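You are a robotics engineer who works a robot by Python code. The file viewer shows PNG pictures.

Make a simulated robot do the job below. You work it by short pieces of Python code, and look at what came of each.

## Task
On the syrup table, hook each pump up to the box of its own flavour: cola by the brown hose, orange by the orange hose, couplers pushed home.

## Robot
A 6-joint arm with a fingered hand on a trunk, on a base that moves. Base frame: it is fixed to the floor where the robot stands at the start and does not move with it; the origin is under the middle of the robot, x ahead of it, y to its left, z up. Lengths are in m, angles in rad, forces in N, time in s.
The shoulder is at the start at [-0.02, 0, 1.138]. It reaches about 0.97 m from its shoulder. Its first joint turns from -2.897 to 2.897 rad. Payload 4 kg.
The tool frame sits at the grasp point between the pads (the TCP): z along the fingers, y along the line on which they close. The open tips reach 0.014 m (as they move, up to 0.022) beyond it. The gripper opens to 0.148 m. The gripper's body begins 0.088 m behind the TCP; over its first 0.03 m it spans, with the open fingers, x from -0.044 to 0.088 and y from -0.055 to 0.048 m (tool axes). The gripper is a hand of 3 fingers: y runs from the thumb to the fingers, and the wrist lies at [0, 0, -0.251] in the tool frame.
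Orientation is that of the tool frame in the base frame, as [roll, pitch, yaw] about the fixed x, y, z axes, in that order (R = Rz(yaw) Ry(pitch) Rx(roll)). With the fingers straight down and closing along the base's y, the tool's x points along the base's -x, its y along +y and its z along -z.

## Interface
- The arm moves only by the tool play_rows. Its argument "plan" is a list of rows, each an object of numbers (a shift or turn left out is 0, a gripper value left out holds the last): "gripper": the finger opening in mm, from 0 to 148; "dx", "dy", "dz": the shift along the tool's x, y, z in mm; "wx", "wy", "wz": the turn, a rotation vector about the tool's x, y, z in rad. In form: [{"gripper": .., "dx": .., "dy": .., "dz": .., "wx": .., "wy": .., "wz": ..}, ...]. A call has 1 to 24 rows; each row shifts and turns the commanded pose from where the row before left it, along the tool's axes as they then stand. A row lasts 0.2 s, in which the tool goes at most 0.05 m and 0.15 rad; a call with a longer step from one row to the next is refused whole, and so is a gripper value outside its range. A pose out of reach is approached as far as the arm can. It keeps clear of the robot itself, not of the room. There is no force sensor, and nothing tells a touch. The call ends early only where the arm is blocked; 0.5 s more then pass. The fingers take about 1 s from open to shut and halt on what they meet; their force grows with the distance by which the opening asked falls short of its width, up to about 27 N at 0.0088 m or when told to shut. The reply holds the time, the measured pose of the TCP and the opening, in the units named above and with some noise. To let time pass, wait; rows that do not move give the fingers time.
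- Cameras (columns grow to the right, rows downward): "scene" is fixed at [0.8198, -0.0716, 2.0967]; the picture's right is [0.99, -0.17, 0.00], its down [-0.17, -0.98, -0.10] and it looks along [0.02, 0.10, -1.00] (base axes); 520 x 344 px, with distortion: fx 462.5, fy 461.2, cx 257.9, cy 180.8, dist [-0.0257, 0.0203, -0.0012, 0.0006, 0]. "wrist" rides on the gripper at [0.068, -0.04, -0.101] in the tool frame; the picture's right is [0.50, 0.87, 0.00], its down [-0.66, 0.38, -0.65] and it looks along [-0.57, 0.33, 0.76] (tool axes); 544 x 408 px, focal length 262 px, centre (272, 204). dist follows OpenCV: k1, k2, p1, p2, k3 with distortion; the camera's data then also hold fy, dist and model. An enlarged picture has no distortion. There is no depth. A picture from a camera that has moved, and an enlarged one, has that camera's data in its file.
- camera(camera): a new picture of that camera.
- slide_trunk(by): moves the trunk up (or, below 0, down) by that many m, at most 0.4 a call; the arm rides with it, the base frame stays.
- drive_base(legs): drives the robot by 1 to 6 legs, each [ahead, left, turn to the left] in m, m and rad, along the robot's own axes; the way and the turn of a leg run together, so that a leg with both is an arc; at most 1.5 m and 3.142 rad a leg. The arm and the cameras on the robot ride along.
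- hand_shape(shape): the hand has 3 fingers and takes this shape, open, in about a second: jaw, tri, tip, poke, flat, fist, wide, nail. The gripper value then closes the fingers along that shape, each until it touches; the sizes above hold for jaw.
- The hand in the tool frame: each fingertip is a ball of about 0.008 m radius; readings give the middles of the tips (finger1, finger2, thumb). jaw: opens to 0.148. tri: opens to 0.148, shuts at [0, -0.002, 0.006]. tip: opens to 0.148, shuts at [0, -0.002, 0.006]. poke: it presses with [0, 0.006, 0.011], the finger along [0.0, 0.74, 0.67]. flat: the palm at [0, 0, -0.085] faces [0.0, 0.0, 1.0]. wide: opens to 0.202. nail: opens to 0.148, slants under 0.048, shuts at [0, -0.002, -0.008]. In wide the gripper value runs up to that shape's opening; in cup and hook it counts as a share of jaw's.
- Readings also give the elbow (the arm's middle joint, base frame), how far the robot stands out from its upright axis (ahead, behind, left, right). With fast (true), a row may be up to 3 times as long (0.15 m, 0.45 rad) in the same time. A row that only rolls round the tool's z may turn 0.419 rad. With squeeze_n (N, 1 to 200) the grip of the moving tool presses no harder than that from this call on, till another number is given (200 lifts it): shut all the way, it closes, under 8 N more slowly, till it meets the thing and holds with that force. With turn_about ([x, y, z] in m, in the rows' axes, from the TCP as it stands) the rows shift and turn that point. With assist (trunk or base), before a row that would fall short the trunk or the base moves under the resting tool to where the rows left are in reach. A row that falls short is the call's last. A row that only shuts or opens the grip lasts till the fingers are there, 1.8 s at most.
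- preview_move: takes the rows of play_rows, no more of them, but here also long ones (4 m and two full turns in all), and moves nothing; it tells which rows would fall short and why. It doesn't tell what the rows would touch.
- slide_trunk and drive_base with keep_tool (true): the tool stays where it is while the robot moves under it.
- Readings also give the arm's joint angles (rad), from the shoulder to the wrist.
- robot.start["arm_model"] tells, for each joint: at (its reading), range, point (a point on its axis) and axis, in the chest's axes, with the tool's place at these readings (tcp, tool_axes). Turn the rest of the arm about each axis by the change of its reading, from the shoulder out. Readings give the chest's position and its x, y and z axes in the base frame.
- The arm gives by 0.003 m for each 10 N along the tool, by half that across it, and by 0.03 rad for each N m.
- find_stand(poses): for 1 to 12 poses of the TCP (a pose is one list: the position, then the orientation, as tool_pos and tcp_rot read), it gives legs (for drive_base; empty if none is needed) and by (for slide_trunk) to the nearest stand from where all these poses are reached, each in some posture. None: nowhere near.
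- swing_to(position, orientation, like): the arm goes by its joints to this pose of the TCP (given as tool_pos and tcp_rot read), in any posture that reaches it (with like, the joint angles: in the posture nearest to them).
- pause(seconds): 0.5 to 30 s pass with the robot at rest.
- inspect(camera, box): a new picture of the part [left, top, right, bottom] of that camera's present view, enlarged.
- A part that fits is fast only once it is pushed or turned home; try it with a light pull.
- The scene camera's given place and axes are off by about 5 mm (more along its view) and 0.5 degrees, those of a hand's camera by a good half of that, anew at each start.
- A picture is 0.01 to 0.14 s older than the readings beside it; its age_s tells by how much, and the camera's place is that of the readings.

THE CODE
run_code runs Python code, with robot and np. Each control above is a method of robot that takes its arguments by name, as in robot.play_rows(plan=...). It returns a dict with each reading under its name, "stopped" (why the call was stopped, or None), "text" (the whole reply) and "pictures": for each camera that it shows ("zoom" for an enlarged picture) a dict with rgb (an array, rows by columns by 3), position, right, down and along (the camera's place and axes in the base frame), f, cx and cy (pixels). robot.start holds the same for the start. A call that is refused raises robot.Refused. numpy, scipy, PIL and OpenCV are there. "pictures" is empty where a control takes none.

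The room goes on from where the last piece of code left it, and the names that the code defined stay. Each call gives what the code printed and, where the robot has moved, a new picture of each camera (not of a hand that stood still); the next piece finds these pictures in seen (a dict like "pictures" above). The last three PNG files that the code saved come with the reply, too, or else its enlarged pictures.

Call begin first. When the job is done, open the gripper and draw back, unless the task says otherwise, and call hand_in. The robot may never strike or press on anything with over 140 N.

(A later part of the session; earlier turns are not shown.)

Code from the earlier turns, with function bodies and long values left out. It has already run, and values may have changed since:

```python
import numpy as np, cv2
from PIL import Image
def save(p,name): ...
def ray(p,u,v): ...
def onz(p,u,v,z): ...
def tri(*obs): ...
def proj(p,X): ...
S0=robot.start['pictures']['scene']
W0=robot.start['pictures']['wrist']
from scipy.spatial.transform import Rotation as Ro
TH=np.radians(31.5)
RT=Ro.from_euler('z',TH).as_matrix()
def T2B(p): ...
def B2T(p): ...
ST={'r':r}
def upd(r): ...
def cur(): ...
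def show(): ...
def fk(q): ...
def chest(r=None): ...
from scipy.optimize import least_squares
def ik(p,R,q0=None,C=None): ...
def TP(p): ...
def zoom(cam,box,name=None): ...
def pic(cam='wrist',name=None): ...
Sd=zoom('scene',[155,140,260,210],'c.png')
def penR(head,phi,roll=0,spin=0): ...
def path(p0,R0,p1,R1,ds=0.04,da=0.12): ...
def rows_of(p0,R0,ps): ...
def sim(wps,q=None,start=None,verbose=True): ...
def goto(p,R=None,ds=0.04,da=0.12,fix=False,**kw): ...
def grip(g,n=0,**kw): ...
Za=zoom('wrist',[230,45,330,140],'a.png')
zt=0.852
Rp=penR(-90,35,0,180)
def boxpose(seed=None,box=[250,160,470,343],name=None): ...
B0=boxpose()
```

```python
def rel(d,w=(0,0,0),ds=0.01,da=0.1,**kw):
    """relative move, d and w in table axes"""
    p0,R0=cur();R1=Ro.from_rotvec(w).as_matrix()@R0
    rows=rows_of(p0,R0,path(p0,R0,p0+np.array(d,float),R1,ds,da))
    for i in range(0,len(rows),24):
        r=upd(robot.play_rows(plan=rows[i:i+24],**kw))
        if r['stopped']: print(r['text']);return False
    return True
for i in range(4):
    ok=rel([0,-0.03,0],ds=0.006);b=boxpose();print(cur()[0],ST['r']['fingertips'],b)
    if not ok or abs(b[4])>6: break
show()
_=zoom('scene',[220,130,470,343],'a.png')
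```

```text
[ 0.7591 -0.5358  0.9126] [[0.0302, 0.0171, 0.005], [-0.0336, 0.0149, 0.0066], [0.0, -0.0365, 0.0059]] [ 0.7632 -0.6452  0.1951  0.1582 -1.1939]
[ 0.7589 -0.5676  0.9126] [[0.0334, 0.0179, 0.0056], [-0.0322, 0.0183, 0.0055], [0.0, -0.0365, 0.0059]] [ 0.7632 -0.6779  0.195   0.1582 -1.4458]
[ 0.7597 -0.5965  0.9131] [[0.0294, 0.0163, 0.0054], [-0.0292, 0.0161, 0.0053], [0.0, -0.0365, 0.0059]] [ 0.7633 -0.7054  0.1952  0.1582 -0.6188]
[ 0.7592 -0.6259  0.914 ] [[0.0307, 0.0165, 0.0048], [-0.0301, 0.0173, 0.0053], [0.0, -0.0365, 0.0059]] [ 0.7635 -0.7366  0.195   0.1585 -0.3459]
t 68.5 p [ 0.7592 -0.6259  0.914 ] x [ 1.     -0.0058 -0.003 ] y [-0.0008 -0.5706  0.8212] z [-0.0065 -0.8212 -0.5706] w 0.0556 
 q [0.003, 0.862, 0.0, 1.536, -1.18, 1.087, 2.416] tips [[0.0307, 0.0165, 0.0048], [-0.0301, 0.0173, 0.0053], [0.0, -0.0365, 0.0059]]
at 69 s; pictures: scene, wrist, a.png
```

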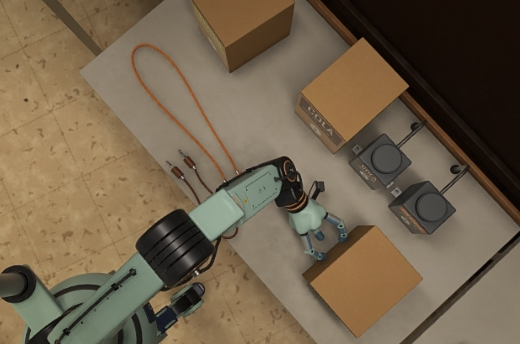

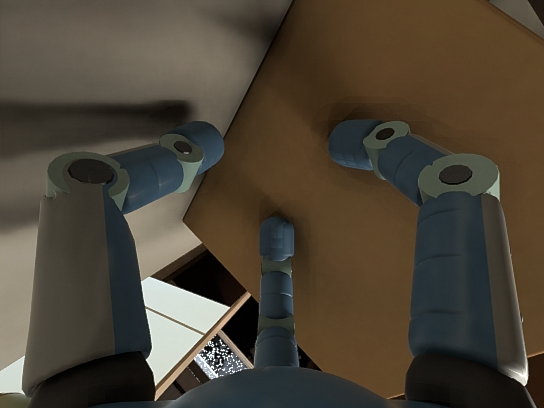

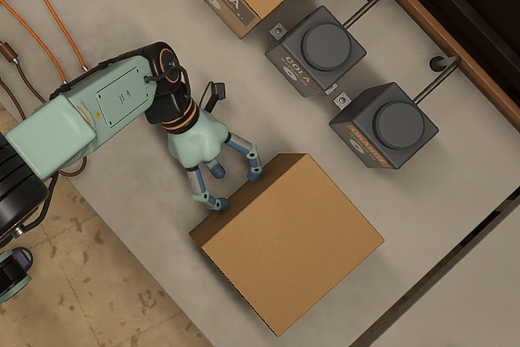

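```python
for i in range(4):
    ok=rel([0,-0.032,0],ds=0.006);b=boxpose();print(cur()[0],ST['r']['fingertips'],b)
    if not ok or abs(b[4])>6: break
rel([0,0.04,0.005],ds=0.01)
show()
W0T=TP(W0)
```

```text
[ 0.7595 -0.6571  0.9132] [[0.0315, 0.0157, 0.0049], [-0.0339, 0.0172, 0.0062], [0.0, -0.0365, 0.0059]] [ 0.763  -0.7678  0.1955  0.1594  0.2417]
[ 0.7592 -0.6911  0.9131] [[0.0311, 0.017, 0.0056], [-0.0299, 0.0171, 0.005], [0.0, -0.0365, 0.0059]] [ 0.763  -0.8018  0.1959  0.1586 -0.7009]
[ 0.759  -0.7222  0.9127] [[0.0311, 0.0169, 0.0047], [-0.0308, 0.0164, 0.0047], [0.0, -0.0365, 0.0059]] [ 0.7631 -0.8336  0.1953  0.1591 -0.4682]
[ 0.7583 -0.7537  0.9113] [[0.0324, 0.018, 0.0064], [-0.032, 0.0186, 0.0051], [0.0, -0.0365, 0.0059]] [ 0.7627 -0.8666  0.1964  0.1595 -0.3217]
t 78.8 p [ 0.758  -0.731   0.9124] x [ 1.     -0.0018 -0.004 ] y [ 0.0022 -0.5788  0.8155] z [-0.0038 -0.8155 -0.5788] w 0.0556 
 q [0.18, 0.874, 0.0, 1.504, -1.271, 0.974, 2.344] tips [[0.0311, 0.0175, 0.0057], [-0.0306, 0.019, 0.0057], [0.0, -0.0365, 0.0059]]
at 79 s; pictures: scene, wrist, 094_zoom.png, 096_zoom.png, 098_zoom.png
```

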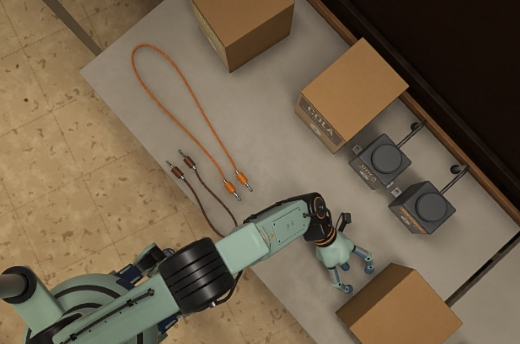

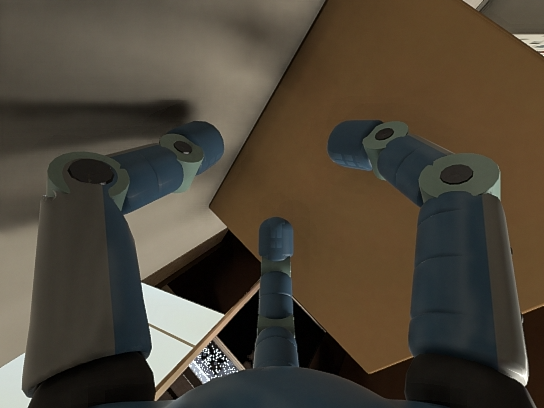

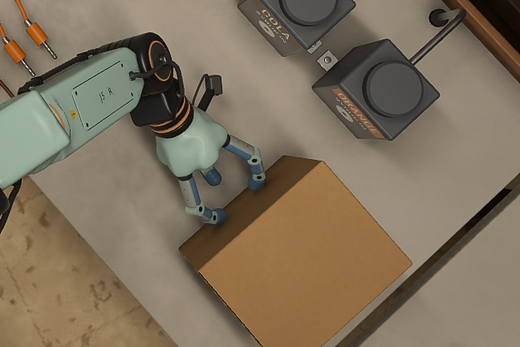

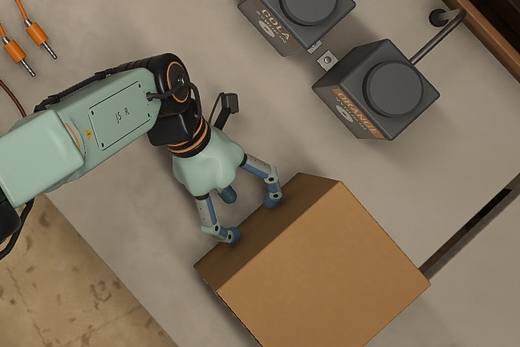

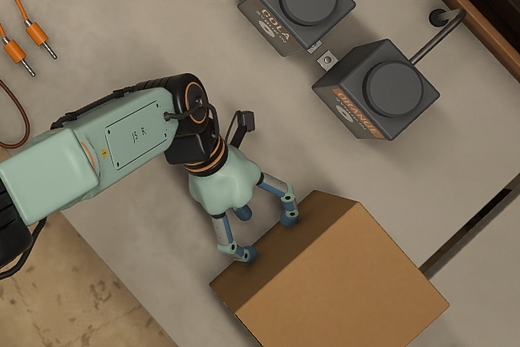

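```python
wps=[([0.74,-0.62,1.0],penR(-90,45,0,180)),([0.76,-0.56,1.08],penR(-90,80,0,180)),([0.76,-0.56,1.08],penR(-45,80,0,100)),([0.78,-0.56,1.06],penR(0,70,0,20)),([0.84,-0.62,0.96],penR(0,35,0,0))]
sim(wps)
```

```text
[ 0.74 -0.62  1.  ] q [ 0.04  0.6   0.    1.64 -0.97  1.02  2.17] err 0.0000 jump 0.08 min|q5| 0.98
[ 0.76 -0.56  1.08] q [ 0.17  0.47  0.    1.39 -0.17  1.14  1.47] err 0.0000 jump 0.14 min|q5| 1.00
[ 0.76 -0.56  1.08] q [ 0.2   0.4   0.    1.51 -0.09  0.97 -0.77] err 0.0000 jump 0.12 min|q5| 0.97
[ 0.78 -0.56  1.06] q [ 0.22  0.36  0.    1.66  0.05  0.66 -3.  ] err 0.0255 jump 0.15 min|q5| 0.66
[ 0.84 -0.62  0.96] q [ 0.42  0.63  0.    1.89 -0.76 -0.56 -2.68] err 0.0464 jump 1.16 min|q5| 0.04
at 79 s; pictures: none, as the robot has not moved
```

```python
def baseT():
    x,y,h=ST['r']['robot x, y, heading'];p=B2T([x,y,0]);return np.array([p[0],p[1],h-TH])
def chest_at(X,Y,h=0,dz=0):
    b=baseT();M0=np.eye(4);M0[:3,:3]=Ro.from_euler('z',b[2]).as_matrix();M0[:2,3]=b[:2]
    M1=np.eye(4);M1[:3,:3]=Ro.from_euler('z',h).as_matrix();M1[:3,3]=[X,Y,dz]
    return M1@np.linalg.inv(M0)@chest()
def allik(p,R,C):
    out=[]
    for q4,q5 in [(0,1),(0,-1),(1.5,1),(-1.5,1),(1.5,-1),(-1.5,-1),(2.7,1),(-2.7,1)]:
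        for q6 in [-2,0,2]:
            q,e=ik(np.array(p),R,[0,0.7,0,1.5,q4,q5,q6],C)
            if e<1e-4 and not any(np.abs(q-o).max()<0.02 for o in out): out.append(q)
    return out
print(baseT())
for XY in [(0.30,-0.30),(0.30,-0.45)]:
  C=chest_at(*XY)
  for sp in [0,-120]:
    print(XY,'spin',sp,'finger1 dir',penR(0,35,0,sp)@[0.866,0.5,0])
    for nm,p,h in [('b2',[0.635,-0.24,0.875],90),('mid',[0.8,-0.35,0.95],45),('cbox',[0.93,-0.40,0.915],0),('cpump',[0.94,-0.575,0.915],0),('o2',[0.71,-0.36,0.875],-90),('opump',[0.94,-0.725,0.915],0)]:
        print('  ',nm,[list(np.round(q[[0,1,3,4,5,6]],2)) for q in allik(p,penR(h,35,0,sp),C)].__repr__().replace('np.float64',''))
```

```text
[ 0.2139 -0.4222 -0.0058]
(0.3, -0.3) spin 0 finger1 dir [-0.2868 -0.866  -0.4096]
   b2 [[(0.38), (0.73), (2.18), (1.14), (1.05), (0.1)]]
   mid [[(0.48), (0.58), (2.1), (-1.51), (-0.95), (-2.7)], [(0.48), (0.58), (2.1), (1.63), (0.95), (0.44)]]
   cbox [[(0.22), (0.69), (1.97), (-0.34), (-0.62), (-2.97)], [(0.22), (0.69), (1.97), (2.8), (0.62), (0.17)]]
   cpump [[(0.54), (0.81), (1.69), (-0.95), (-0.59), (-2.56)], [(0.54), (0.81), (1.69), (2.19), (0.59), (0.59)]]
   o2 [[(-0.32), (0.79), (1.95), (-1.11), (1.1), (-0.29)], [(-0.32), (0.79), (1.95), (2.03), (-1.1), (2.85)]]
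   opump [[(0.75), (1.01), (1.26), (-1.48), (-0.65), (-2.09)], [(0.75), (1.01), (1.26), (1.66), (0.65), (1.05)]]
(0.3, -0.3) spin -120 finger1 dir [ 0.5736 -0.      0.8191]
   b2 [[(0.38), (0.73), (2.18), (1.14), (1.05), (-1.99)], [(0.38), (0.73), (2.18), (-2.0), (-1.05), (1.15)]]
   mid [[(0.48), (0.58), (2.1), (1.63), (0.95), (-1.65)], [(0.48), (0.58), (2.1), (-1.51), (-0.95), (1.49)]]
   cbox [[(0.22), (0.69), (1.97), (2.8), (0.62), (-1.92)], [(0.22), (0.69), (1.97), (-0.34), (-0.62), (1.22)]]
   cpump [[(0.54), (0.81), (1.69), (2.19), (0.59), (-1.51)], [(0.54), (0.81), (1.69), (-0.95), (-0.59), (1.63)]]
   o2 [[(-0.32), (0.79), (1.95), (-1.11), (1.1), (-2.39)], [(-0.32), (0.79), (1.95), (2.03), (-1.1), (0.75)]]
   opump [[(0.75), (1.01), (1.26), (1.66), (0.65), (-1.05)], [(0.75), (1.01), (1.26), (-1.48), (-0.65), (2.09)]]
(0.3, -0.45) spin 0 finger1 dir [-0.2868 -0.866  -0.4096]
   b2 [[(-0.01), (0.71), (2.27), (1.55), (0.96), (0.05)]]
   mid [[(0.12), (0.51), (2.25), (-1.09), (-0.83), (-2.85)], [(0.12), (0.51), (2.25), (2.06), (0.83), (0.29)]]
   cbox []
   cpump [[(0.27), (0.71), (1.92), (-0.43), (-0.6), (-2.91)], [(0.27), (0.71), (1.92), (2.71), (0.6), (0.23)]]
   o2 [[(-0.59), (0.89), (1.7), (-0.84), (1.29), (-0.35)], [(-0.59), (0.89), (1.7), (2.3), (-1.29), (2.79)]]
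   opump [[(0.54), (0.81), (1.69), (-0.95), (-0.59), (-2.56)], [(0.54), (0.81), (1.69), (2.19), (0.59), (0.59)]]
(0.3, -0.45) spin -120 finger1 dir [ 0.5736 -0.      0.8191]
   b2 [[(-0.01), (0.71), (2.27), (1.55), (0.96), (-2.05)], [(-0.01), (0.71), (2.27), (-1.59), (-0.96), (1.1)]]
   mid [[(0.12), (0.51), (2.25), (2.06), (0.83), (-1.81)], [(0.12), (0.51), (2.25), (-1.08), (-0.83), (1.34)]]
   cbox [[(-0.11), (0.68), (2.0), (0.17), (-0.62), (0.96)]]
   cpump [[(0.27), (0.71), (1.92), (2.71), (0.6), (-1.86)], [(0.27), (0.71), (1.92), (-0.43), (-0.6), (1.28)]]
   o2 [[(-0.59), (0.89), (1.7), (-0.84), (1.29), (-2.45)], [(-0.59), (0.89), (1.7), (2.3), (-1.29), (0.69)]]
   opump [[(0.54), (0.81), (1.69), (2.19), (0.59), (-1.51)], [(0.54), (0.81), (1.69), (-0.95), (-0.59), (1.63)]]
at 79 s; pictures: none, as the robot has not moved
```

```python
goto([0.74,-0.62,1.0],penR(-90,45,0,180))
goto([0.66,-0.52,1.12],penR(-90,80,0,180))
def drive_to(X,Y,h=0,**kw):
    b=baseT();d=Ro.from_euler('z',-b[2]).as_matrix()[:2,:2]@(np.array([X,Y])-b[:2])
    r=upd(robot.drive_base(legs=[[float(d[0]),float(d[1]),float(h-b[2])]],**kw));print('base',baseT());return r
drive_to(0.30,-0.45)
def swing(p,R,like=None):
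    kw=dict(position=[float(v) for v in T2B(p)],orientation=[float(v) for v in Ro.from_matrix(RT@R).as_euler('xyz')])
    if like is not None: kw['like']=[float(v) for v in like]
    return upd(robot.swing_to(**kw))
pv=np.array([0.80,-0.52,1.08]);Rv=penR(0,30,0,-120)
qs=allik(pv,Rv,chest());print(qs)
ql=[q for q in qs if q[5]<0][0]
swing(pv,Rv,ql);show()
V=[pic('wrist')]
```

```text
base [ 0.2993 -0.449   0.0002]
[array([ 0.2448,  0.1035,  0.    ,  2.4479,  2.7408,  0.604 , -1.8562]), array([ 0.2446,  0.1032,  0.    ,  2.4481, -0.4008, -0.6037,  1.2854])]
t 85.9 p [ 0.7993 -0.5211  1.0815] x [0.4325 0.5015 0.7493] y [ 0.2505 -0.8651  0.4345] z [ 0.8661 -0.0002 -0.4998] w 0.0554 
 q [0.243, 0.103, 0.0, 2.447, -0.398, -0.6, 1.283] tips [[0.0311, 0.0175, 0.0057], [-0.031, 0.018, 0.007], [0.0, -0.0365, 0.0059]]
at 86 s; pictures: scene, wrist
```

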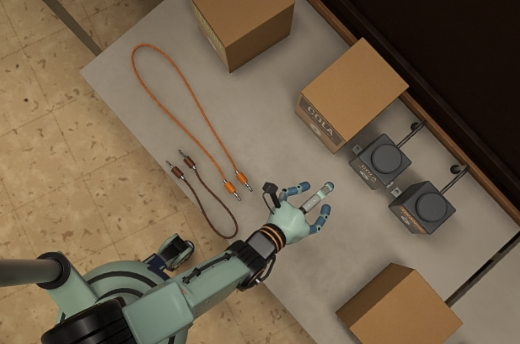

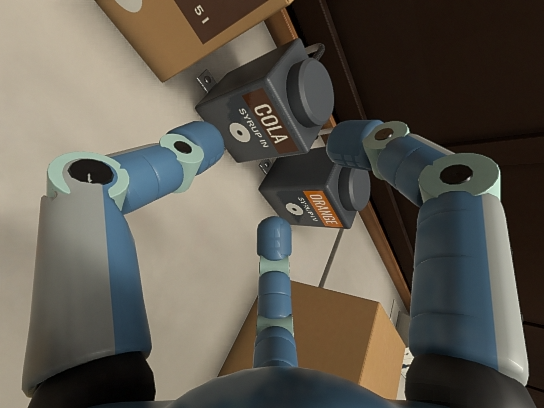

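```python
PORT={'cbox':np.array([0.942,-0.40,0.903]),'cpump':np.array([0.957,-0.572,0.903]),'opump':np.array([0.957,-0.724,0.903])}
def ring(Z,guess=None):
    im=np.asarray(Z['rgb']).astype(np.uint8);b=cv2.GaussianBlur(im,(0,0),1.2).astype(float)
    g=b.min(axis=2)
    guess=np.array([im.shape[1]/2,im.shape[0]/2]) if guess is None else guess
    best=None
    hi=np.percentile(g,99)
    for fr in [0.8,0.7,0.6,0.5,0.4]:
        m=(g>hi*fr).astype(np.uint8)
        cs,h=cv2.findContours(m,cv2.RETR_CCOMP,cv2.CHAIN_APPROX_NONE)
        if h is None: continue
        for i,c in enumerate(cs):
            par=h[0,i,3]
            if par<0 or len(c)<12 or len(cs[par])<40: continue
            ai,ao=cv2.contourArea(c),cv2.contourArea(cs[par])
            if not 0.015<ai/ao<0.14: continue
            eo=cv2.fitEllipse(cs[par]);ei=cv2.fitEllipse(c)
            q=abs(ao/(np.pi*eo[1][0]*eo[1][1]/4)-1)+np.linalg.norm(np.subtract(eo[0],ei[0]))/max(eo[1])*0.3
            if q<0.04 and (best is None or ao>best[4]*1.5 or (ao>best[4]/1.5 and q<best[0])): best=(q,eo,ei,cs[par][:,0],ao)
    return best
OBS=[]
def look_ports(names,sv=None):
    w=pic('wrist');pose=cur();tiles=[]
    for n in names:
        uv=proj(w,PORT[n]);d=np.linalg.norm(PORT[n]-w['position']);s=max(22,262*0.035/d*(1+((uv[0]-272)**2+(uv[1]-204)**2)/262**2))
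        if (PORT[n]-w['position'])@w['along']<0.02 or not(15<uv[0]<529 and 12<uv[1]<396): continue
        Z=zoom('wrist',[max(0,uv[0]-s),max(0,uv[1]-s),min(544,uv[0]+s),min(408,uv[1]+s)]);b=ring(Z)
        im=np.asarray(Z['rgb']).astype(np.uint8).copy()
        if b:
            OBS.append(dict(n=n,Z=Z,uv=b[2][0],eo=b[1],ei=b[2],cont=b[3],pose=pose));cv2.ellipse(im,b[1],(0,255,0),1);cv2.ellipse(im,b[2],(255,0,0),1)
        tiles.append(cv2.resize(im,(272,204)))
    return tiles
def mosaic(tiles,name,nc=4):
    while len(tiles)%nc: tiles=tiles+[np.zeros_like(tiles[0])]
    Image.fromarray(np.vstack([np.hstack(tiles[i:i+nc]) for i in range(0,len(tiles),nc)])).save(name)
grip(148,3)
views=[([0.80,-0.50,0.98],penR(0,30,0,-120)),([0.82,-0.40,0.97],penR(0,30,0,-120)),([0.82,-0.33,0.99],penR(10,35,0,-120)),([0.82,-0.46,0.98],penR(10,25,0,-60)),([0.82,-0.55,0.98],penR(10,25,0,0)),([0.80,-0.55,1.0],penR(-10,25,0,-60)),([0.82,-0.58,0.98],penR(-15,25,0,-120)),([0.82,-0.55,0.99],penR(-15,20,0,-180)),([0.85,-0.64,0.97],penR(0,30,0,-120))]
sim(views)
```

```text
[ 0.8  -0.5   0.98] q [ 0.17  0.41  0.    2.47 -0.2  -0.91  1.1 ] err 0.0000 jump 0.11 min|q5| 0.70
[ 0.82 -0.4   0.97] q [-0.15  0.46  0.    2.41  0.17 -0.9   1.  ] err 0.0000 jump 0.13 min|q5| 0.90
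[ 0.82 -0.33  0.99] q [-0.24  0.36  0.    2.35  0.11 -0.66  0.97] err 0.0000 jump 0.12 min|q5| 0.66
[ 0.82 -0.46  0.98] q [ 0.16  0.48  0.    2.43 -0.36 -1.03  2.16] err 0.0000 jump 0.16 min|q5| 0.70
[ 0.82 -0.55  0.98] q [ 0.34  0.57  0.    2.43 -0.42 -1.17  3.  ] err 0.0600 jump 0.13 min|q5| 1.02
[ 0.8  -0.55  1.  ] q [ 0.21  0.4   0.    2.49 -0.05 -1.    2.13] err 0.0314 jump 0.15 min|q5| 0.94
[ 0.82 -0.58  0.98] q [ 0.22  0.49  0.    2.4   0.03 -1.    1.07] err 0.0000 jump 0.12 min|q5| 0.98
[ 0.82 -0.55  0.99] q [ 0.13  0.51  0.    2.44  0.13 -1.14  0.01] err 0.0000 jump 0.12 min|q5| 1.01
[ 0.85 -0.64  0.97] q [ 0.5   0.55  0.    2.17 -0.65 -0.81  1.32] err 0.0000 jump 0.17 min|q5| 0.81
at 88 s; pictures: scene, wrist
```

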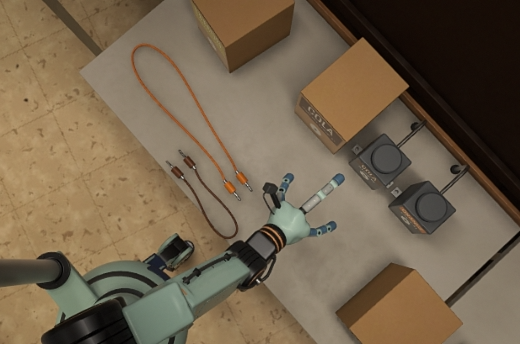

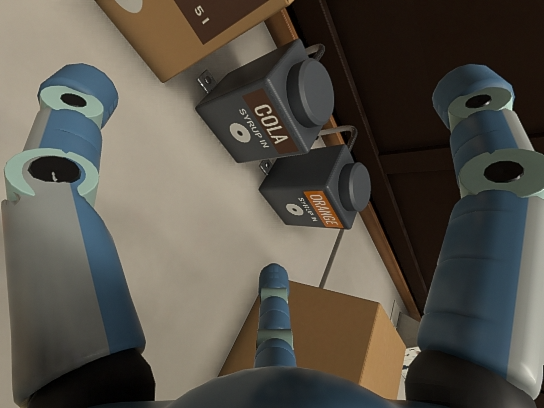

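```python
views[4]=([0.82,-0.55,0.98],penR(10,25,0,-25))
tiles=look_ports(PORT)
for p,R in views:
    if not goto(p,R): break
    upd(robot.pause(seconds=0.5))
    tiles+=look_ports(PORT)
print(len(OBS),len(tiles));mosaic(tiles,'a.png',5)
for n in PORT:
    o=[(x['Z'],*x['uv']) for x in OBS if x['n']==n]
    if len(o)>1: print(n,tri(*o))
save(OBS[-1]['Z'],'b.png')
```

```text
21 23
cbox (array([ 0.9368, -0.3919,  0.9089]), [0.0006, 0.0004, 0.0005, 0.0007])
cpump (array([ 0.9522, -0.5657,  0.9079]), [0.002, 0.0015, 0.0016, 0.0009, 0.002, 0.0017, 0.0024, 0.0013, 0.0016])
opump (array([ 0.9541, -0.7234,  0.9075]), [0.0015, 0.001, 0.0013, 0.0004, 0.003, 0.0004, 0.001, 0.001])
at 107 s; pictures: scene, wrist, a.png, b.png
```

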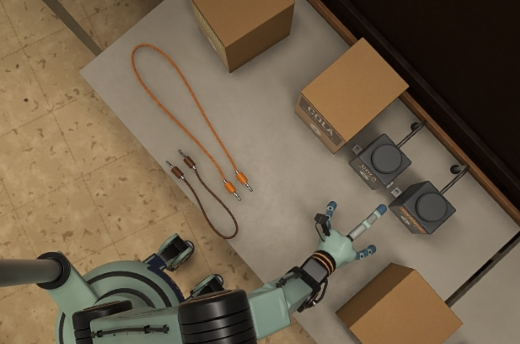

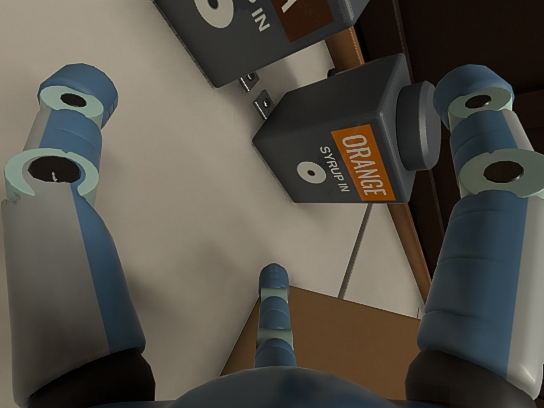

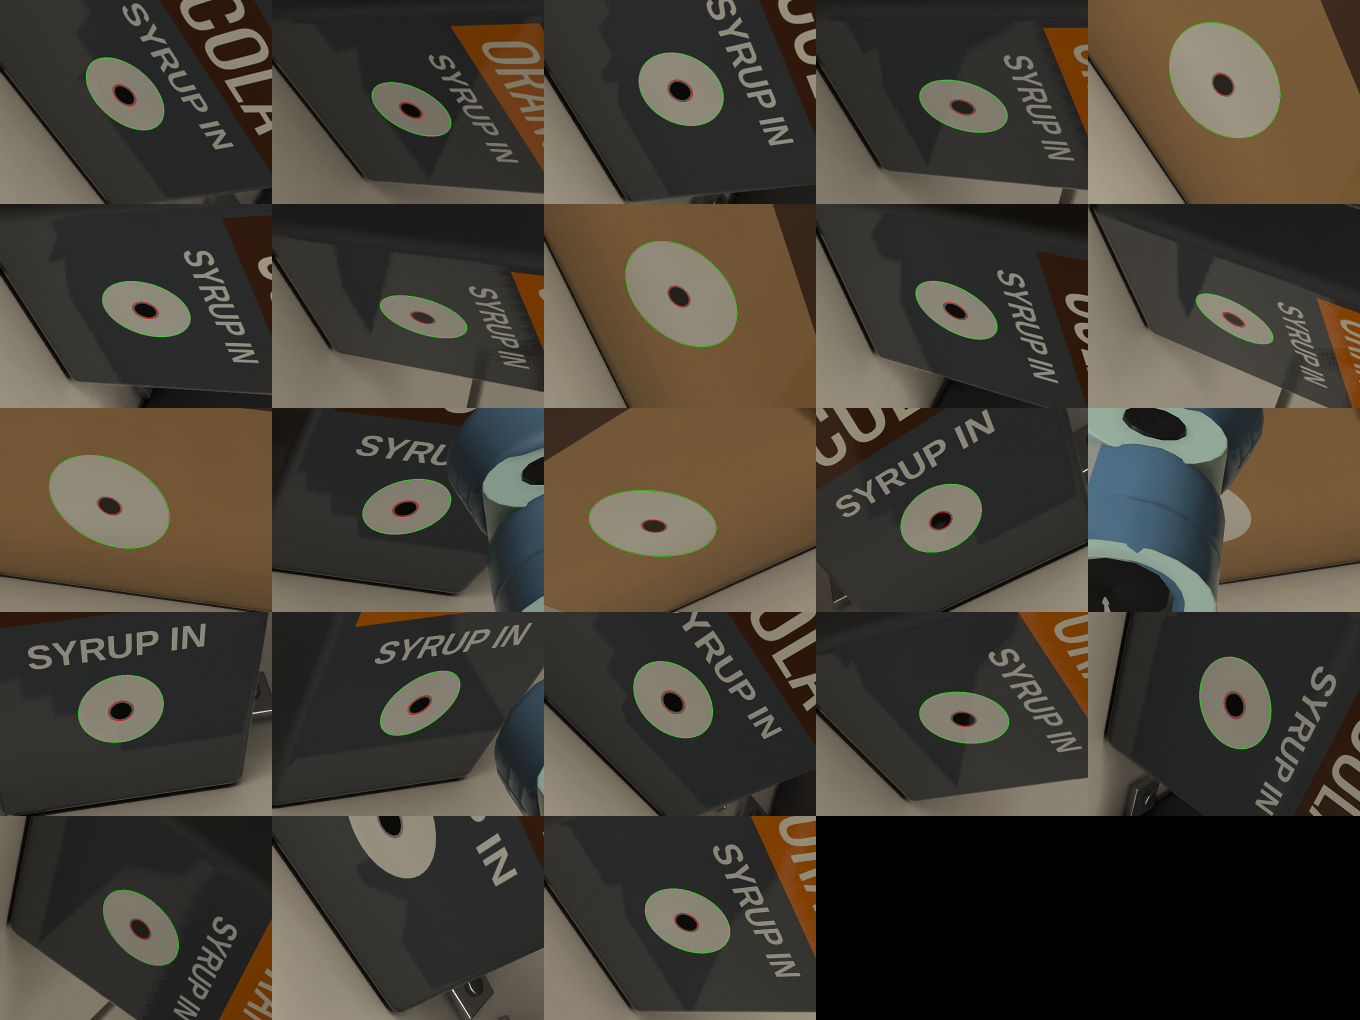

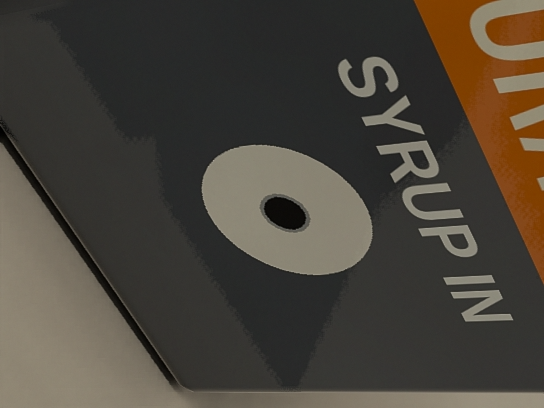

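```python
CAL=np.zeros(6)
def cal(p,c=None):
    c=CAL if c is None else c
    M=np.c_[p['right'],p['down'],p['along']];M2=M@Ro.from_rotvec(c[3:]).as_matrix()
    d=dict(p);d['position']=p['position']+M@c[:3];d['right'],d['down'],d['along']=M2.T;return d
def rays(p,uv):
    uv=np.atleast_2d(np.array(uv,float));x=(uv[:,0]-p['cx'])/p['f'];y=(uv[:,1]-p['cy'])/p['f']
    d=p['along'][None]+x[:,None]*p['right'][None]+y[:,None]*p['down'][None]
    return d/np.linalg.norm(d,axis=1)[:,None]
names=list(PORT)
vid={};
for o in OBS: o['v']=vid.setdefault(tuple(o['pose'][0]),len(vid))
nv=len(vid)
def res(x):
    c=x[:6];out=[c[:3]/0.003,c[3:]/0.005];e=x[21:].reshape(nv,6);out+=[(e[:,:3]/0.0005).ravel(),(e[:,3:]/0.002).ravel()]
    for o in OBS:
        i=names.index(o['n']);X=x[6+5*i:9+5*i];yaw,rad=x[9+5*i:11+5*i];Z=cal(cal(o['Z'],c),e[o['v']])
        n=np.array([np.cos(yaw),np.sin(yaw),0]);ct=o['cont'][np.linspace(0,len(o['cont'])-1,17).astype(int)[:-1]]
        d=rays(Z,ct);t=((X-Z['position'])@n)/(d@n);Pp=Z['position']+d*t[:,None]
        out.append((np.linalg.norm(Pp-X,axis=1)-rad)/0.0003)
    return np.concatenate(out)
x0=np.r_[np.zeros(6),np.concatenate([np.r_[PORT[n],0,0.018] for n in names]),np.zeros(6*nv)]
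s=least_squares(res,x0,x_scale=0.001);print(s.cost,len(s.fun));cov=np.linalg.inv(s.jac.T@s.jac);sd=np.sqrt(np.diag(cov))
print('cal',s.x[:6],sd[:6])
for i,n in enumerate(names): print(n,s.x[6+5*i:11+5*i],sd[6+5*i:11+5*i])
print(s.x[21:].reshape(nv,6))
CAL=s.x[:6].copy();YAW={}
for i,n in enumerate(names): PORT[n]=s.x[6+5*i:9+5*i].copy();YAW[n]=s.x[9+5*i]
for n in PORT: print(n,tri(*[(cal(x['Z']),*x['uv']) for x in OBS if x['n']==n]))
o=OBS[-1];print('hole/ring ratio',o['ei'][1],o['eo'][1])
```

```text
41.06965159829679 402
cal [-0.0014  0.0016  0.002  -0.0055  0.0029  0.0012] [0.0005 0.0013 0.001  0.0017 0.002  0.0019]
cbox [ 0.9321 -0.3934  0.9099  0.0109  0.0211] [0.0018 0.0005 0.0009 0.0036 0.0001]
cpump [ 0.9461 -0.5653  0.9099  0.017   0.0149] [0.0019 0.0004 0.0008 0.0038 0.0001]
opump [ 0.9477 -0.7207  0.9097  0.012   0.015 ] [0.002  0.0009 0.001  0.0033 0.0001]
[[ 0.0001 -0.0003  0.0001  0.0013 -0.0008 -0.0003]
 [ 0.0003  0.0003  0.0001 -0.0015  0.0007  0.0004]
 [-0.0003  0.0001 -0.0002 -0.0003 -0.0004 -0.0006]
 [ 0.0001  0.     -0.0001 -0.0013 -0.0003  0.0004]
 [ 0.     -0.0001  0.      0.0005  0.0003  0.0006]
 [-0.0003 -0.0004  0.0004  0.0019 -0.0019 -0.0014]
 [ 0.0003  0.0006  0.0002 -0.0033  0.0019  0.0008]
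 [ 0.0001  0.0001 -0.0006 -0.0004  0.0008  0.0009]
 [-0.0005 -0.      0.0002  0.001  -0.0003 -0.0006]
 [ 0.0001 -0.0002  0.      0.0012  0.0005 -0.0001]]
cbox (array([ 0.9319, -0.3934,  0.9096]), [0.0007, 0.0004, 0.0002, 0.0009])
cpump (array([ 0.9461, -0.5652,  0.9099]), [0.0009, 0.0009, 0.0004, 0.0003, 0.0003, 0.0013, 0.0017, 0.0005, 0.0007])
opump (array([ 0.9478, -0.7207,  0.9097]), [0.0012, 0.0009, 0.0003, 0.0004, 0.0016, 0.0007, 0.0006, 0.0008])
hole/ring ratio (32.77116394042969, 51.549556732177734) (114.00541687011719, 179.6502227783203)
at 107 s; pictures: none, as the robot has not moved
```

```python
def pic(cam='wrist',name=None):
    r=upd(robot.camera(camera=cam));p=TP(r['pictures'][cam])
    if cam=='wrist': p=cal(p)
    if name: save(p,name)
    return p
def zoom(cam,box,name=None):
    p=TP(robot.inspect(camera=cam,box=[int(b) for b in box])['pictures']['zoom'])
    if cam=='wrist': p=cal(p)
    if name: save(p,name)
    return p
SC=TP(S0)
def zoomat(cam,X,half,name=None):
    w=pic('wrist') if cam=='wrist' else SC
    H,Wd=np.asarray(w['rgb']).shape[:2]
    uv=proj(w,X);z=(np.array(X)-w['position'])@w['along'];s=max(w['f']*half/z,H/12);sx=s*Wd/H
    u=np.clip(uv[0],sx,Wd-sx);v=np.clip(uv[1],s,H-s)
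    return zoom(cam,[round(u-sx),round(v-s),round(u+sx),round(v+s)],name)
wps=[([0.80,-0.50,1.0],penR(0,30,0,-120)),([0.76,-0.32,1.0],penR(45,33,0,-120)),([0.62,-0.27,0.96],penR(90,35,0,-120))]
sim(wps)
```

```text
[ 0.8 -0.5  1. ] q [ 0.17  0.34  0.    2.48 -0.21 -0.85  1.12] err 0.0000 jump 0.12 min|q5| 0.83
[ 0.76 -0.32  1.  ] q [ 0.06  0.33  0.    2.4  -1.03 -0.83  1.35] err 0.0000 jump 0.12 min|q5| 0.83
[ 0.62 -0.27  0.96] q [ 0.08  0.44  0.    2.37 -1.79 -1.    1.3 ] err 0.0000 jump 0.13 min|q5| 0.87
at 107 s; pictures: none, as the robot has not moved
```

```python
Sb0=zoomat('scene',[0.615,-0.23,0.865],0.06,'a.png')
for p,R in wps:
    q,e=ik(np.array(p),R)
    if not goto(p,R): break
upd(robot.pause(seconds=0.5));show()
A1=zoomat('wrist',[0.612,-0.225,0.865],0.055,'b.png')
```

```text
t 112.3 p [ 0.6218 -0.2689  0.9615] x [-0.5047  0.4957  0.7068] y [0.8633 0.2867 0.4154] z [ 0.0033  0.8198 -0.5726] w 0.1473 
 q [0.082, 0.442, 0.0, 2.367, -1.785, -1.002, 1.292] tips [[0.0709, 0.0418, 0.0056], [-0.0709, 0.0415, 0.0061], [0.0006, -0.0823, 0.0061]]
at 112 s; pictures: scene, wrist, a.png, b.png
```

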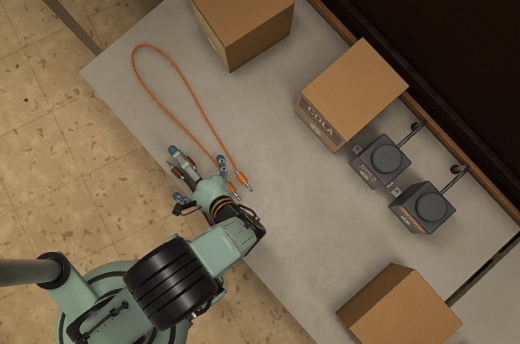

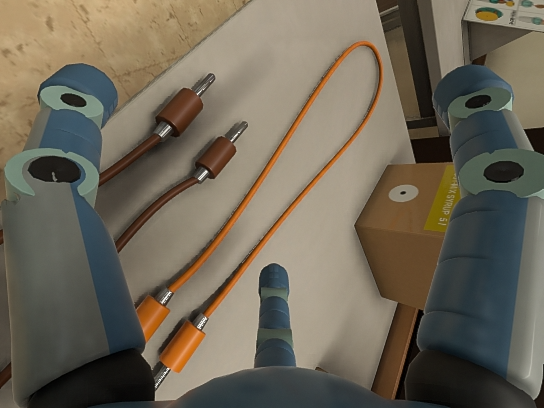

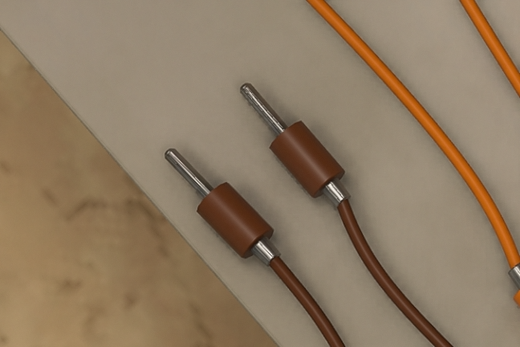

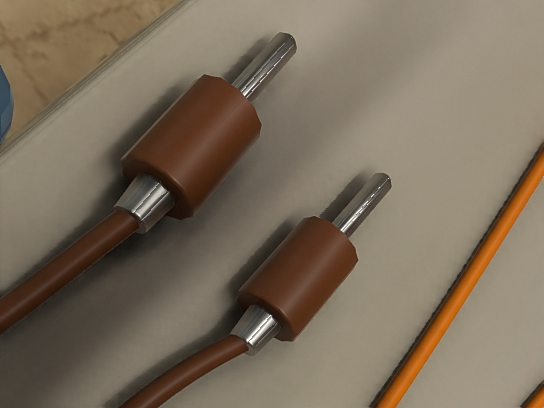

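```python
goto([0.66,-0.20,0.97],penR(100,50,0,-160));upd(robot.pause(seconds=0.5))
A2=zoomat('wrist',[0.612,-0.225,0.865],0.055,'a.png')
goto([0.63,-0.25,0.96],penR(80,45,0,-240));upd(robot.pause(seconds=0.5));show()
A3=zoomat('wrist',[0.612,-0.225,0.865],0.055,'b.png')
```

```text
t 117.7 p [ 0.6302 -0.2505  0.9591] x [-0.5974 -0.5122 -0.6171] y [-0.7914  0.5008  0.3505] z [ 0.1295  0.6977 -0.7046] w 0.1473 
 q [-0.072, 0.318, 0.0, 2.452, -1.576, -0.749, -0.693] tips [[0.0709, 0.0418, 0.0056], [-0.0709, 0.0415, 0.0061], [0.0006, -0.0823, 0.0061]]
at 118 s; pictures: scene, wrist, a.png, b.png
```

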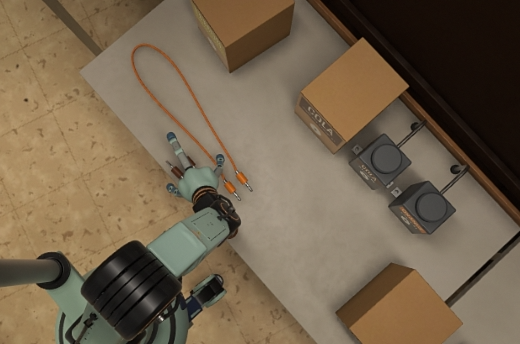

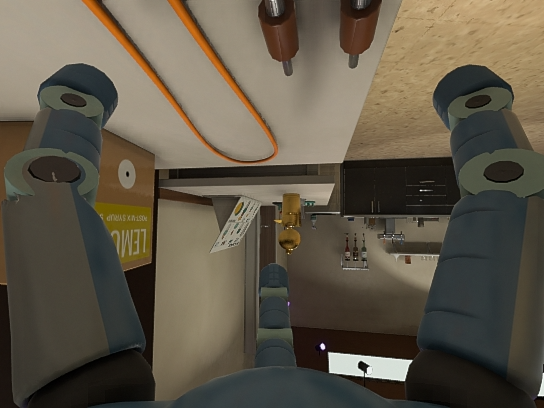

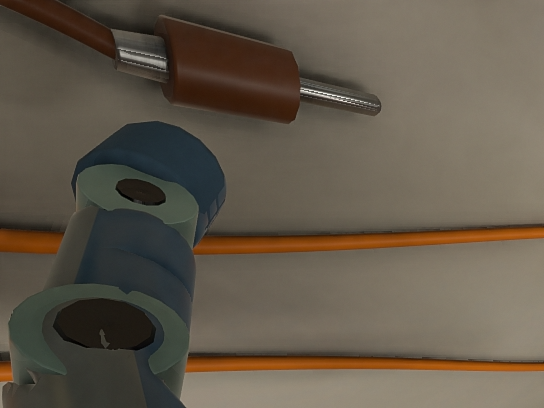

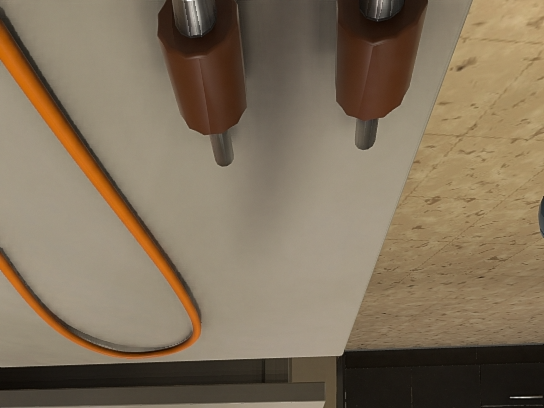

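```python
print(tri((A1,381,183),(A2,369,104),(A3,223,157)),tri((A1,243,343),(A2,116,52)),tri((A1,284,44),(A3,365,141)))
DIM=dict(hb=0.014,rb=0.011,lp=0.026,rp=0.003)
def projN(p,X):
    d=X-p['position'];z=d@p['along'];return np.c_[p['cx']+p['f']*(d@p['right'])/z,p['cy']+p['f']*(d@p['down'])/z]
def basis(a):
    u=np.cross(a,[0.01,0.02,1.]);u/=np.linalg.norm(u);return u,np.cross(a,u)
ang=np.linspace(0,2*np.pi,48,endpoint=False)
def parts(c,a,D=None):
    D=D or DIM;u,v=basis(a);circ=np.cos(ang)[:,None]*u+np.sin(ang)[:,None]*v
    body=np.vstack([c-a*D['hb']+D['rb']*circ,c+a*D['hb']+D['rb']*circ])
    e=c+a*(D['hb']+D['lp']-D['rp'])
    pin=np.vstack([c+a*D['hb']+D['rp']*circ]+[e+a*D['rp']*np.sin(t)+D['rp']*np.cos(t)*circ for t in np.linspace(0,np.pi/2,7)])
    return body,pin
def hull(p,X): return cv2.convexHull(projN(p,X).astype(np.float32))
def sdist(h,pts):
    h=h[:,0].astype(float);pts=np.array(pts,float);a=h;b=np.roll(h,-1,0);e=b-a;L=np.maximum((e**2).sum(1),1e-12)
    t=np.clip(((pts[:,None]-a[None])*e[None]).sum(2)/L,0,1);d=np.linalg.norm(pts[:,None]-(a[None]+t[...,None]*e[None]),axis=2).min(1)
    cr=e[None,:,0]*(pts[:,None,1]-a[None,:,1])-e[None,:,1]*(pts[:,None,0]-a[None,:,0])
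    ins=(cr>=-1e-6).all(1)|(cr<=1e-6).all(1);return np.where(ins,-d,d)
def hull64(p,X):
    uv=projN(p,X);i=cv2.convexHull(uv.astype(np.float32),returnPoints=False)[:,0];return uv[i][:,None]
def fitplug(obs,c0,a0,dims=False,prior=None):
    """obs: (pic, body outline pts, pin outline pts)"""
    a0=np.array(a0,float);a0/=np.linalg.norm(a0);u,v=basis(a0)
    def unpack(x):
        a=a0+x[3]*u+x[4]*v;a/=np.linalg.norm(a)
        D=dict(zip(['hb','rb','lp','rp'],x[5:9])) if dims else DIM
        return x[:3],a,D
    def f(x):
        c,a,D=unpack(x);B,Pn=parts(c,a,D);out=[]
        for p,bp,pp in obs:
            k=((c-p['position'])@p['along'])/p['f']*1000
            if len(bp): out.append(sdist(hull64(p,B),bp)*k)
            if len(pp): out.append(sdist(hull64(p,Pn),pp)*k*2)
        if prior: out.append(prior(c,a))
        return np.concatenate(out)
    x0=np.r_[c0,0,0,[DIM[k] for k in ['hb','rb','lp','rp']] if dims else []]
    s=least_squares(f,x0,x_scale=[0.001]*3+[0.03]*2+[0.001]*(4*dims),diff_step=None)
    return (*unpack(s.x),float(np.sqrt(np.mean(s.fun**2))))
def overlay(p,c,a,D=None,pts=[],extra=[]):
    im=np.asarray(p['rgb']).astype(np.uint8).copy()
    for X in parts(c,a,D): cv2.polylines(im,[np.round(hull(p,X)*16).astype(np.int32)],True,(0,255,0),1,cv2.LINE_AA,4)
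    for q in pts: cv2.circle(im,(int(q[0]),int(q[1])),2,(255,0,255),-1)
    for X in extra: cv2.drawMarker(im,tuple(int(round(t)) for t in proj(p,X)),(0,255,255),cv2.MARKER_CROSS,12)
    return im
obs=[(A1,[(238,293),(270,256),(305,219),(317,216),(357,250),(357,261),(325,302),(293,340),(280,340)],[(340,215),(360,192),(376,174),(388,176),(391,186),(370,212),(352,232)]),
(A2,[(160,15),(225,32),(291,52),(299,75),(294,121),(230,113),(172,103),(155,28)],[(305,78),(340,86),(372,94),(381,105),(372,115),(340,110),(305,102)]),
(A3,[(158,33),(172,80),(189,127),(205,134),(235,126),(246,108),(243,65),(238,25)],[(211,140),(216,160),(224,166),(234,159),(230,138)])]
c,a,D,e=fitplug(obs,[0.632,-0.227,0.868],[0,1,0],dims=True);print(c,a,D,e)
mosaic([overlay(o[0],c,a,D,o[1]+o[2]) for o in obs],'a.png',3)
```

```text
(array([ 0.6296, -0.194 ,  0.8697]), [0.0001, 0.0007, 0.0007]) (array([ 0.6314, -0.2589,  0.8655]), [0.0002, 0.0002]) (array([ 0.5844, -0.1951,  0.8696]), [0.0003, 0.0003])
[ 0.6298 -0.2348  0.869 ] [ 0.0022  1.     -0.004 ] {'hb': np.float64(0.014709405391956223), 'rb': np.float64(0.009512217434100863), 'lp': np.float64(0.030093448785510304), 'rp': np.float64(0.0030210577735005264)} 0.9602171037659578
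at 118 s; pictures: a.png
```

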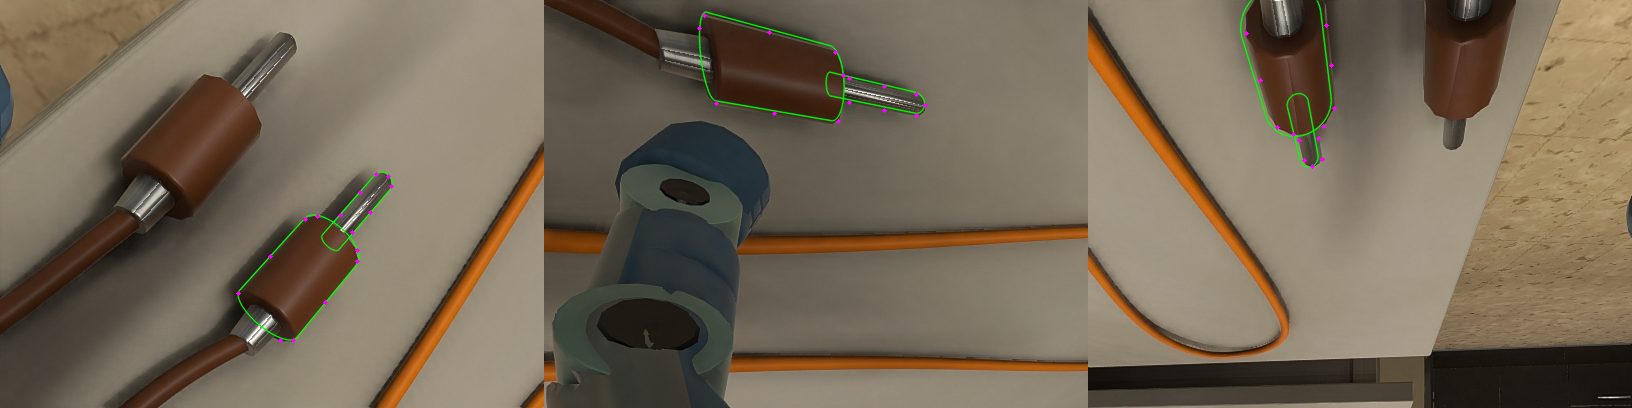

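```python
DIM=dict(hb=0.0145,rb=0.010,lp=0.030,rp=0.003);zt=0.8595
def ortho(p,X0,X1,Y0,Y1,z,sc=3000,off=np.zeros(3),grid=0.02):
    # picture: up = +X, left = +Y
    H,Wd=int((X1-X0)*sc),int((Y1-Y0)*sc)
    Xs=X1-(np.arange(H)+.5)/sc;Ys=Y1-(np.arange(Wd)+.5)/sc
    G=np.stack([np.repeat(Xs,Wd),np.tile(Ys,H),np.full(H*Wd,z)],1)+off
    uv=projN(p,G).astype(np.float32).reshape(H,Wd,2)
    im=cv2.remap(np.asarray(p['rgb']).astype(np.uint8),uv[...,0],uv[...,1],cv2.INTER_CUBIC);o=im.copy()
    for x in np.arange(np.ceil(X0/grid)*grid,X1,grid):
        v=int((X1-x)*sc);cv2.line(o,(0,v),(Wd,v),(255,255,255),1);cv2.putText(im,'%.2f'%x,(2,v-2),0,0.4,(0,255,255),1)
    for y in np.arange(np.ceil(Y0/grid)*grid,Y1,grid):
        u=int((Y1-y)*sc);cv2.line(o,(u,0),(u,H),(255,255,255),1);cv2.putText(im,'%.2f'%y,(u+1,12),0,0.4,(0,255,255),1)
    return cv2.addWeighted(im,0.8,o,0.2,0)
print(onz(Sb0,307,158,0.869),onz(Sb0,235,220,0.869))
SOFF=onz(Sb0,307,158,0.869)-c;print(SOFF)
Image.fromarray(ortho(Sb0,0.55,0.73,-0.34,-0.14,0.866,off=SOFF)).save('a.png')
Image.fromarray(ortho(A1,0.55,0.73,-0.34,-0.14,0.863)).save('b.png')
print('edge',onz(A1,0,147,zt),onz(A1,180,2,zt),onz(A3,345,352,zt),onz(A3,470,2,zt))
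```

```text
[ 0.6361 -0.2397  0.869 ] [ 0.5936 -0.2397  0.869 ]
[ 0.0063 -0.0049 -0.    ]
edge [ 0.5636 -0.2664  0.8595] [ 0.5635 -0.2068  0.8595] [0.5593 0.1452 0.8595] [ 0.5642 -0.2329  0.8595]
at 118 s; pictures: a.png, b.png
```

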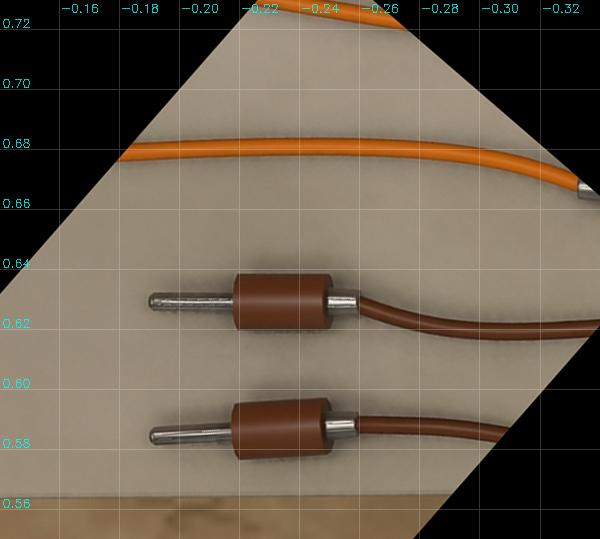

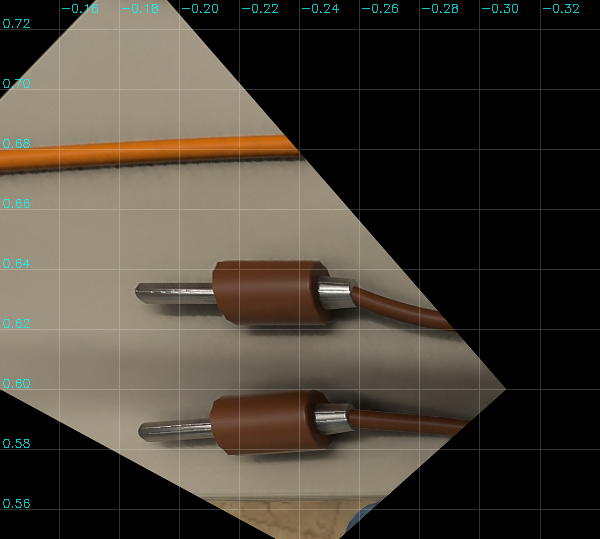

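```python
Rk=penR(90,72,0,-180)
wps=[([0.608,-0.236,0.95],Rk),([0.608,-0.236,0.895],Rk)]
sim(wps+[([0.608,-0.236,0.875],Rk)])
goto(*wps[0]);upd(robot.hand_shape(shape='poke'));upd(robot.pause(seconds=1))
goto(*wps[1],fix=True);upd(robot.pause(seconds=0.5));show()
p,R=cur();print([p+R@t for t in np.array(ST['r']['fingertips'])])
A4=zoomat('wrist',[0.608,-0.235,0.875],0.05,'b.png')
```

```text
[ 0.608 -0.236  0.95 ] q [-0.4   0.23  0.    2.32 -2.52 -0.43  1.41] err 0.0000 jump 0.31 min|q5| 0.39
[ 0.608 -0.236  0.895] q [-0.39  0.38  0.    2.33 -2.24 -0.31  1.09] err 0.0000 jump 0.18 min|q5| 0.31
[ 0.608 -0.236  0.875] q [-0.39  0.44  0.    2.33 -2.09 -0.28  0.94] err 0.0000 jump 0.16 min|q5| 0.28
t 124.5 p [ 0.6095 -0.2369  0.8952] x [-1.      0.0012  0.005 ] y [0.0027 0.9509 0.3094] z [-0.0044  0.3094 -0.9509] w 0.0 
 q [-0.386, 0.386, 0.0, 2.327, -2.243, -0.319, 1.096] tips [[0.0149, 0.0094, -0.0324], [-0.0157, 0.0095, -0.0327], [-0.001, 0.0, 0.0067]]
[array([ 0.5948, -0.238 ,  0.929 ]), array([ 0.6254, -0.238 ,  0.9292]), array([ 0.6105, -0.2348,  0.8888])]
at 124 s; pictures: scene, wrist, b.png
```

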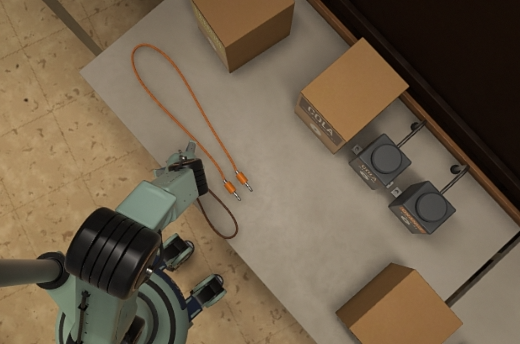

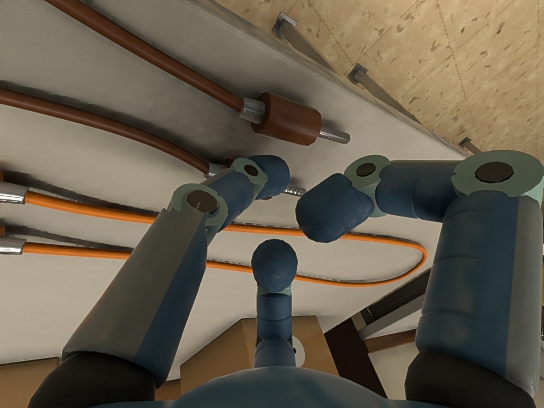

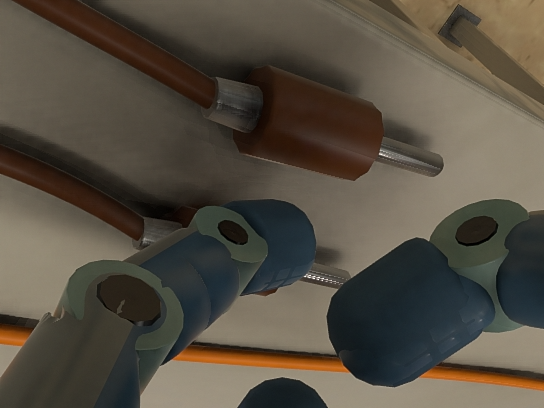

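```python
p,R=cur();tip=p+R@np.array([0,0,0.0065])
rel(np.array([0.609,-0.238,0.872])-tip,ds=0.005);show()
pic('wrist','a.png')
rel([0.012,0,0],ds=0.003);show()
pic('wrist','b.png')
rel([-0.003,0,0],ds=0.003);rel([0,0,0.06],ds=0.01)
upd(robot.hand_shape(shape='tri'))
goto([0.637,-0.25,0.92],penR(90,38,0,-120));grip(38,4);upd(robot.pause(seconds=0.5));show()
A1=zoomat('wrist',[0.625,-0.23,0.868],0.04,'c.png')
```

```text
t 125.5 p [ 0.6098 -0.2402  0.8779] x [-1.      0.0022  0.007 ] y [0.0042 0.9509 0.3094] z [-0.006   0.3094 -0.9509] w 0.0 
 q [-0.375, 0.435, 0.0, 2.328, -2.117, -0.295, 0.955] tips [[0.0149, 0.0094, -0.0324], [-0.0157, 0.0095, -0.0327], [-0.001, 0.0, 0.0067]]
t 126.8 p [ 0.6208 -0.2385  0.8766] x [-1.      0.0022  0.005 ] y [0.0036 0.9509 0.3094] z [-0.0041  0.3094 -0.9509] w 0.0 
 q [-0.367, 0.45, 0.0, 2.292, -2.175, -0.309, 1.005] tips [[0.0149, 0.0094, -0.0324], [-0.0157, 0.0095, -0.0327], [-0.001, 0.0, 0.0067]]
t 136.2 p [ 0.6363 -0.2516  0.9188] x [-0.5091  0.5331  0.6758] y [0.8607 0.3134 0.4012] z [ 0.0021  0.7859 -0.6183] w 0.0379 
 q [0.002, 0.546, 0.0, 2.313, -1.693, -0.915, 1.243] tips [[0.023, 0.0149, 0.0061], [-0.0231, 0.0144, 0.0061], [0.0004, -0.0274, 0.006]]
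at 136 s; pictures: scene, wrist, a.png, b.png, c.png
```

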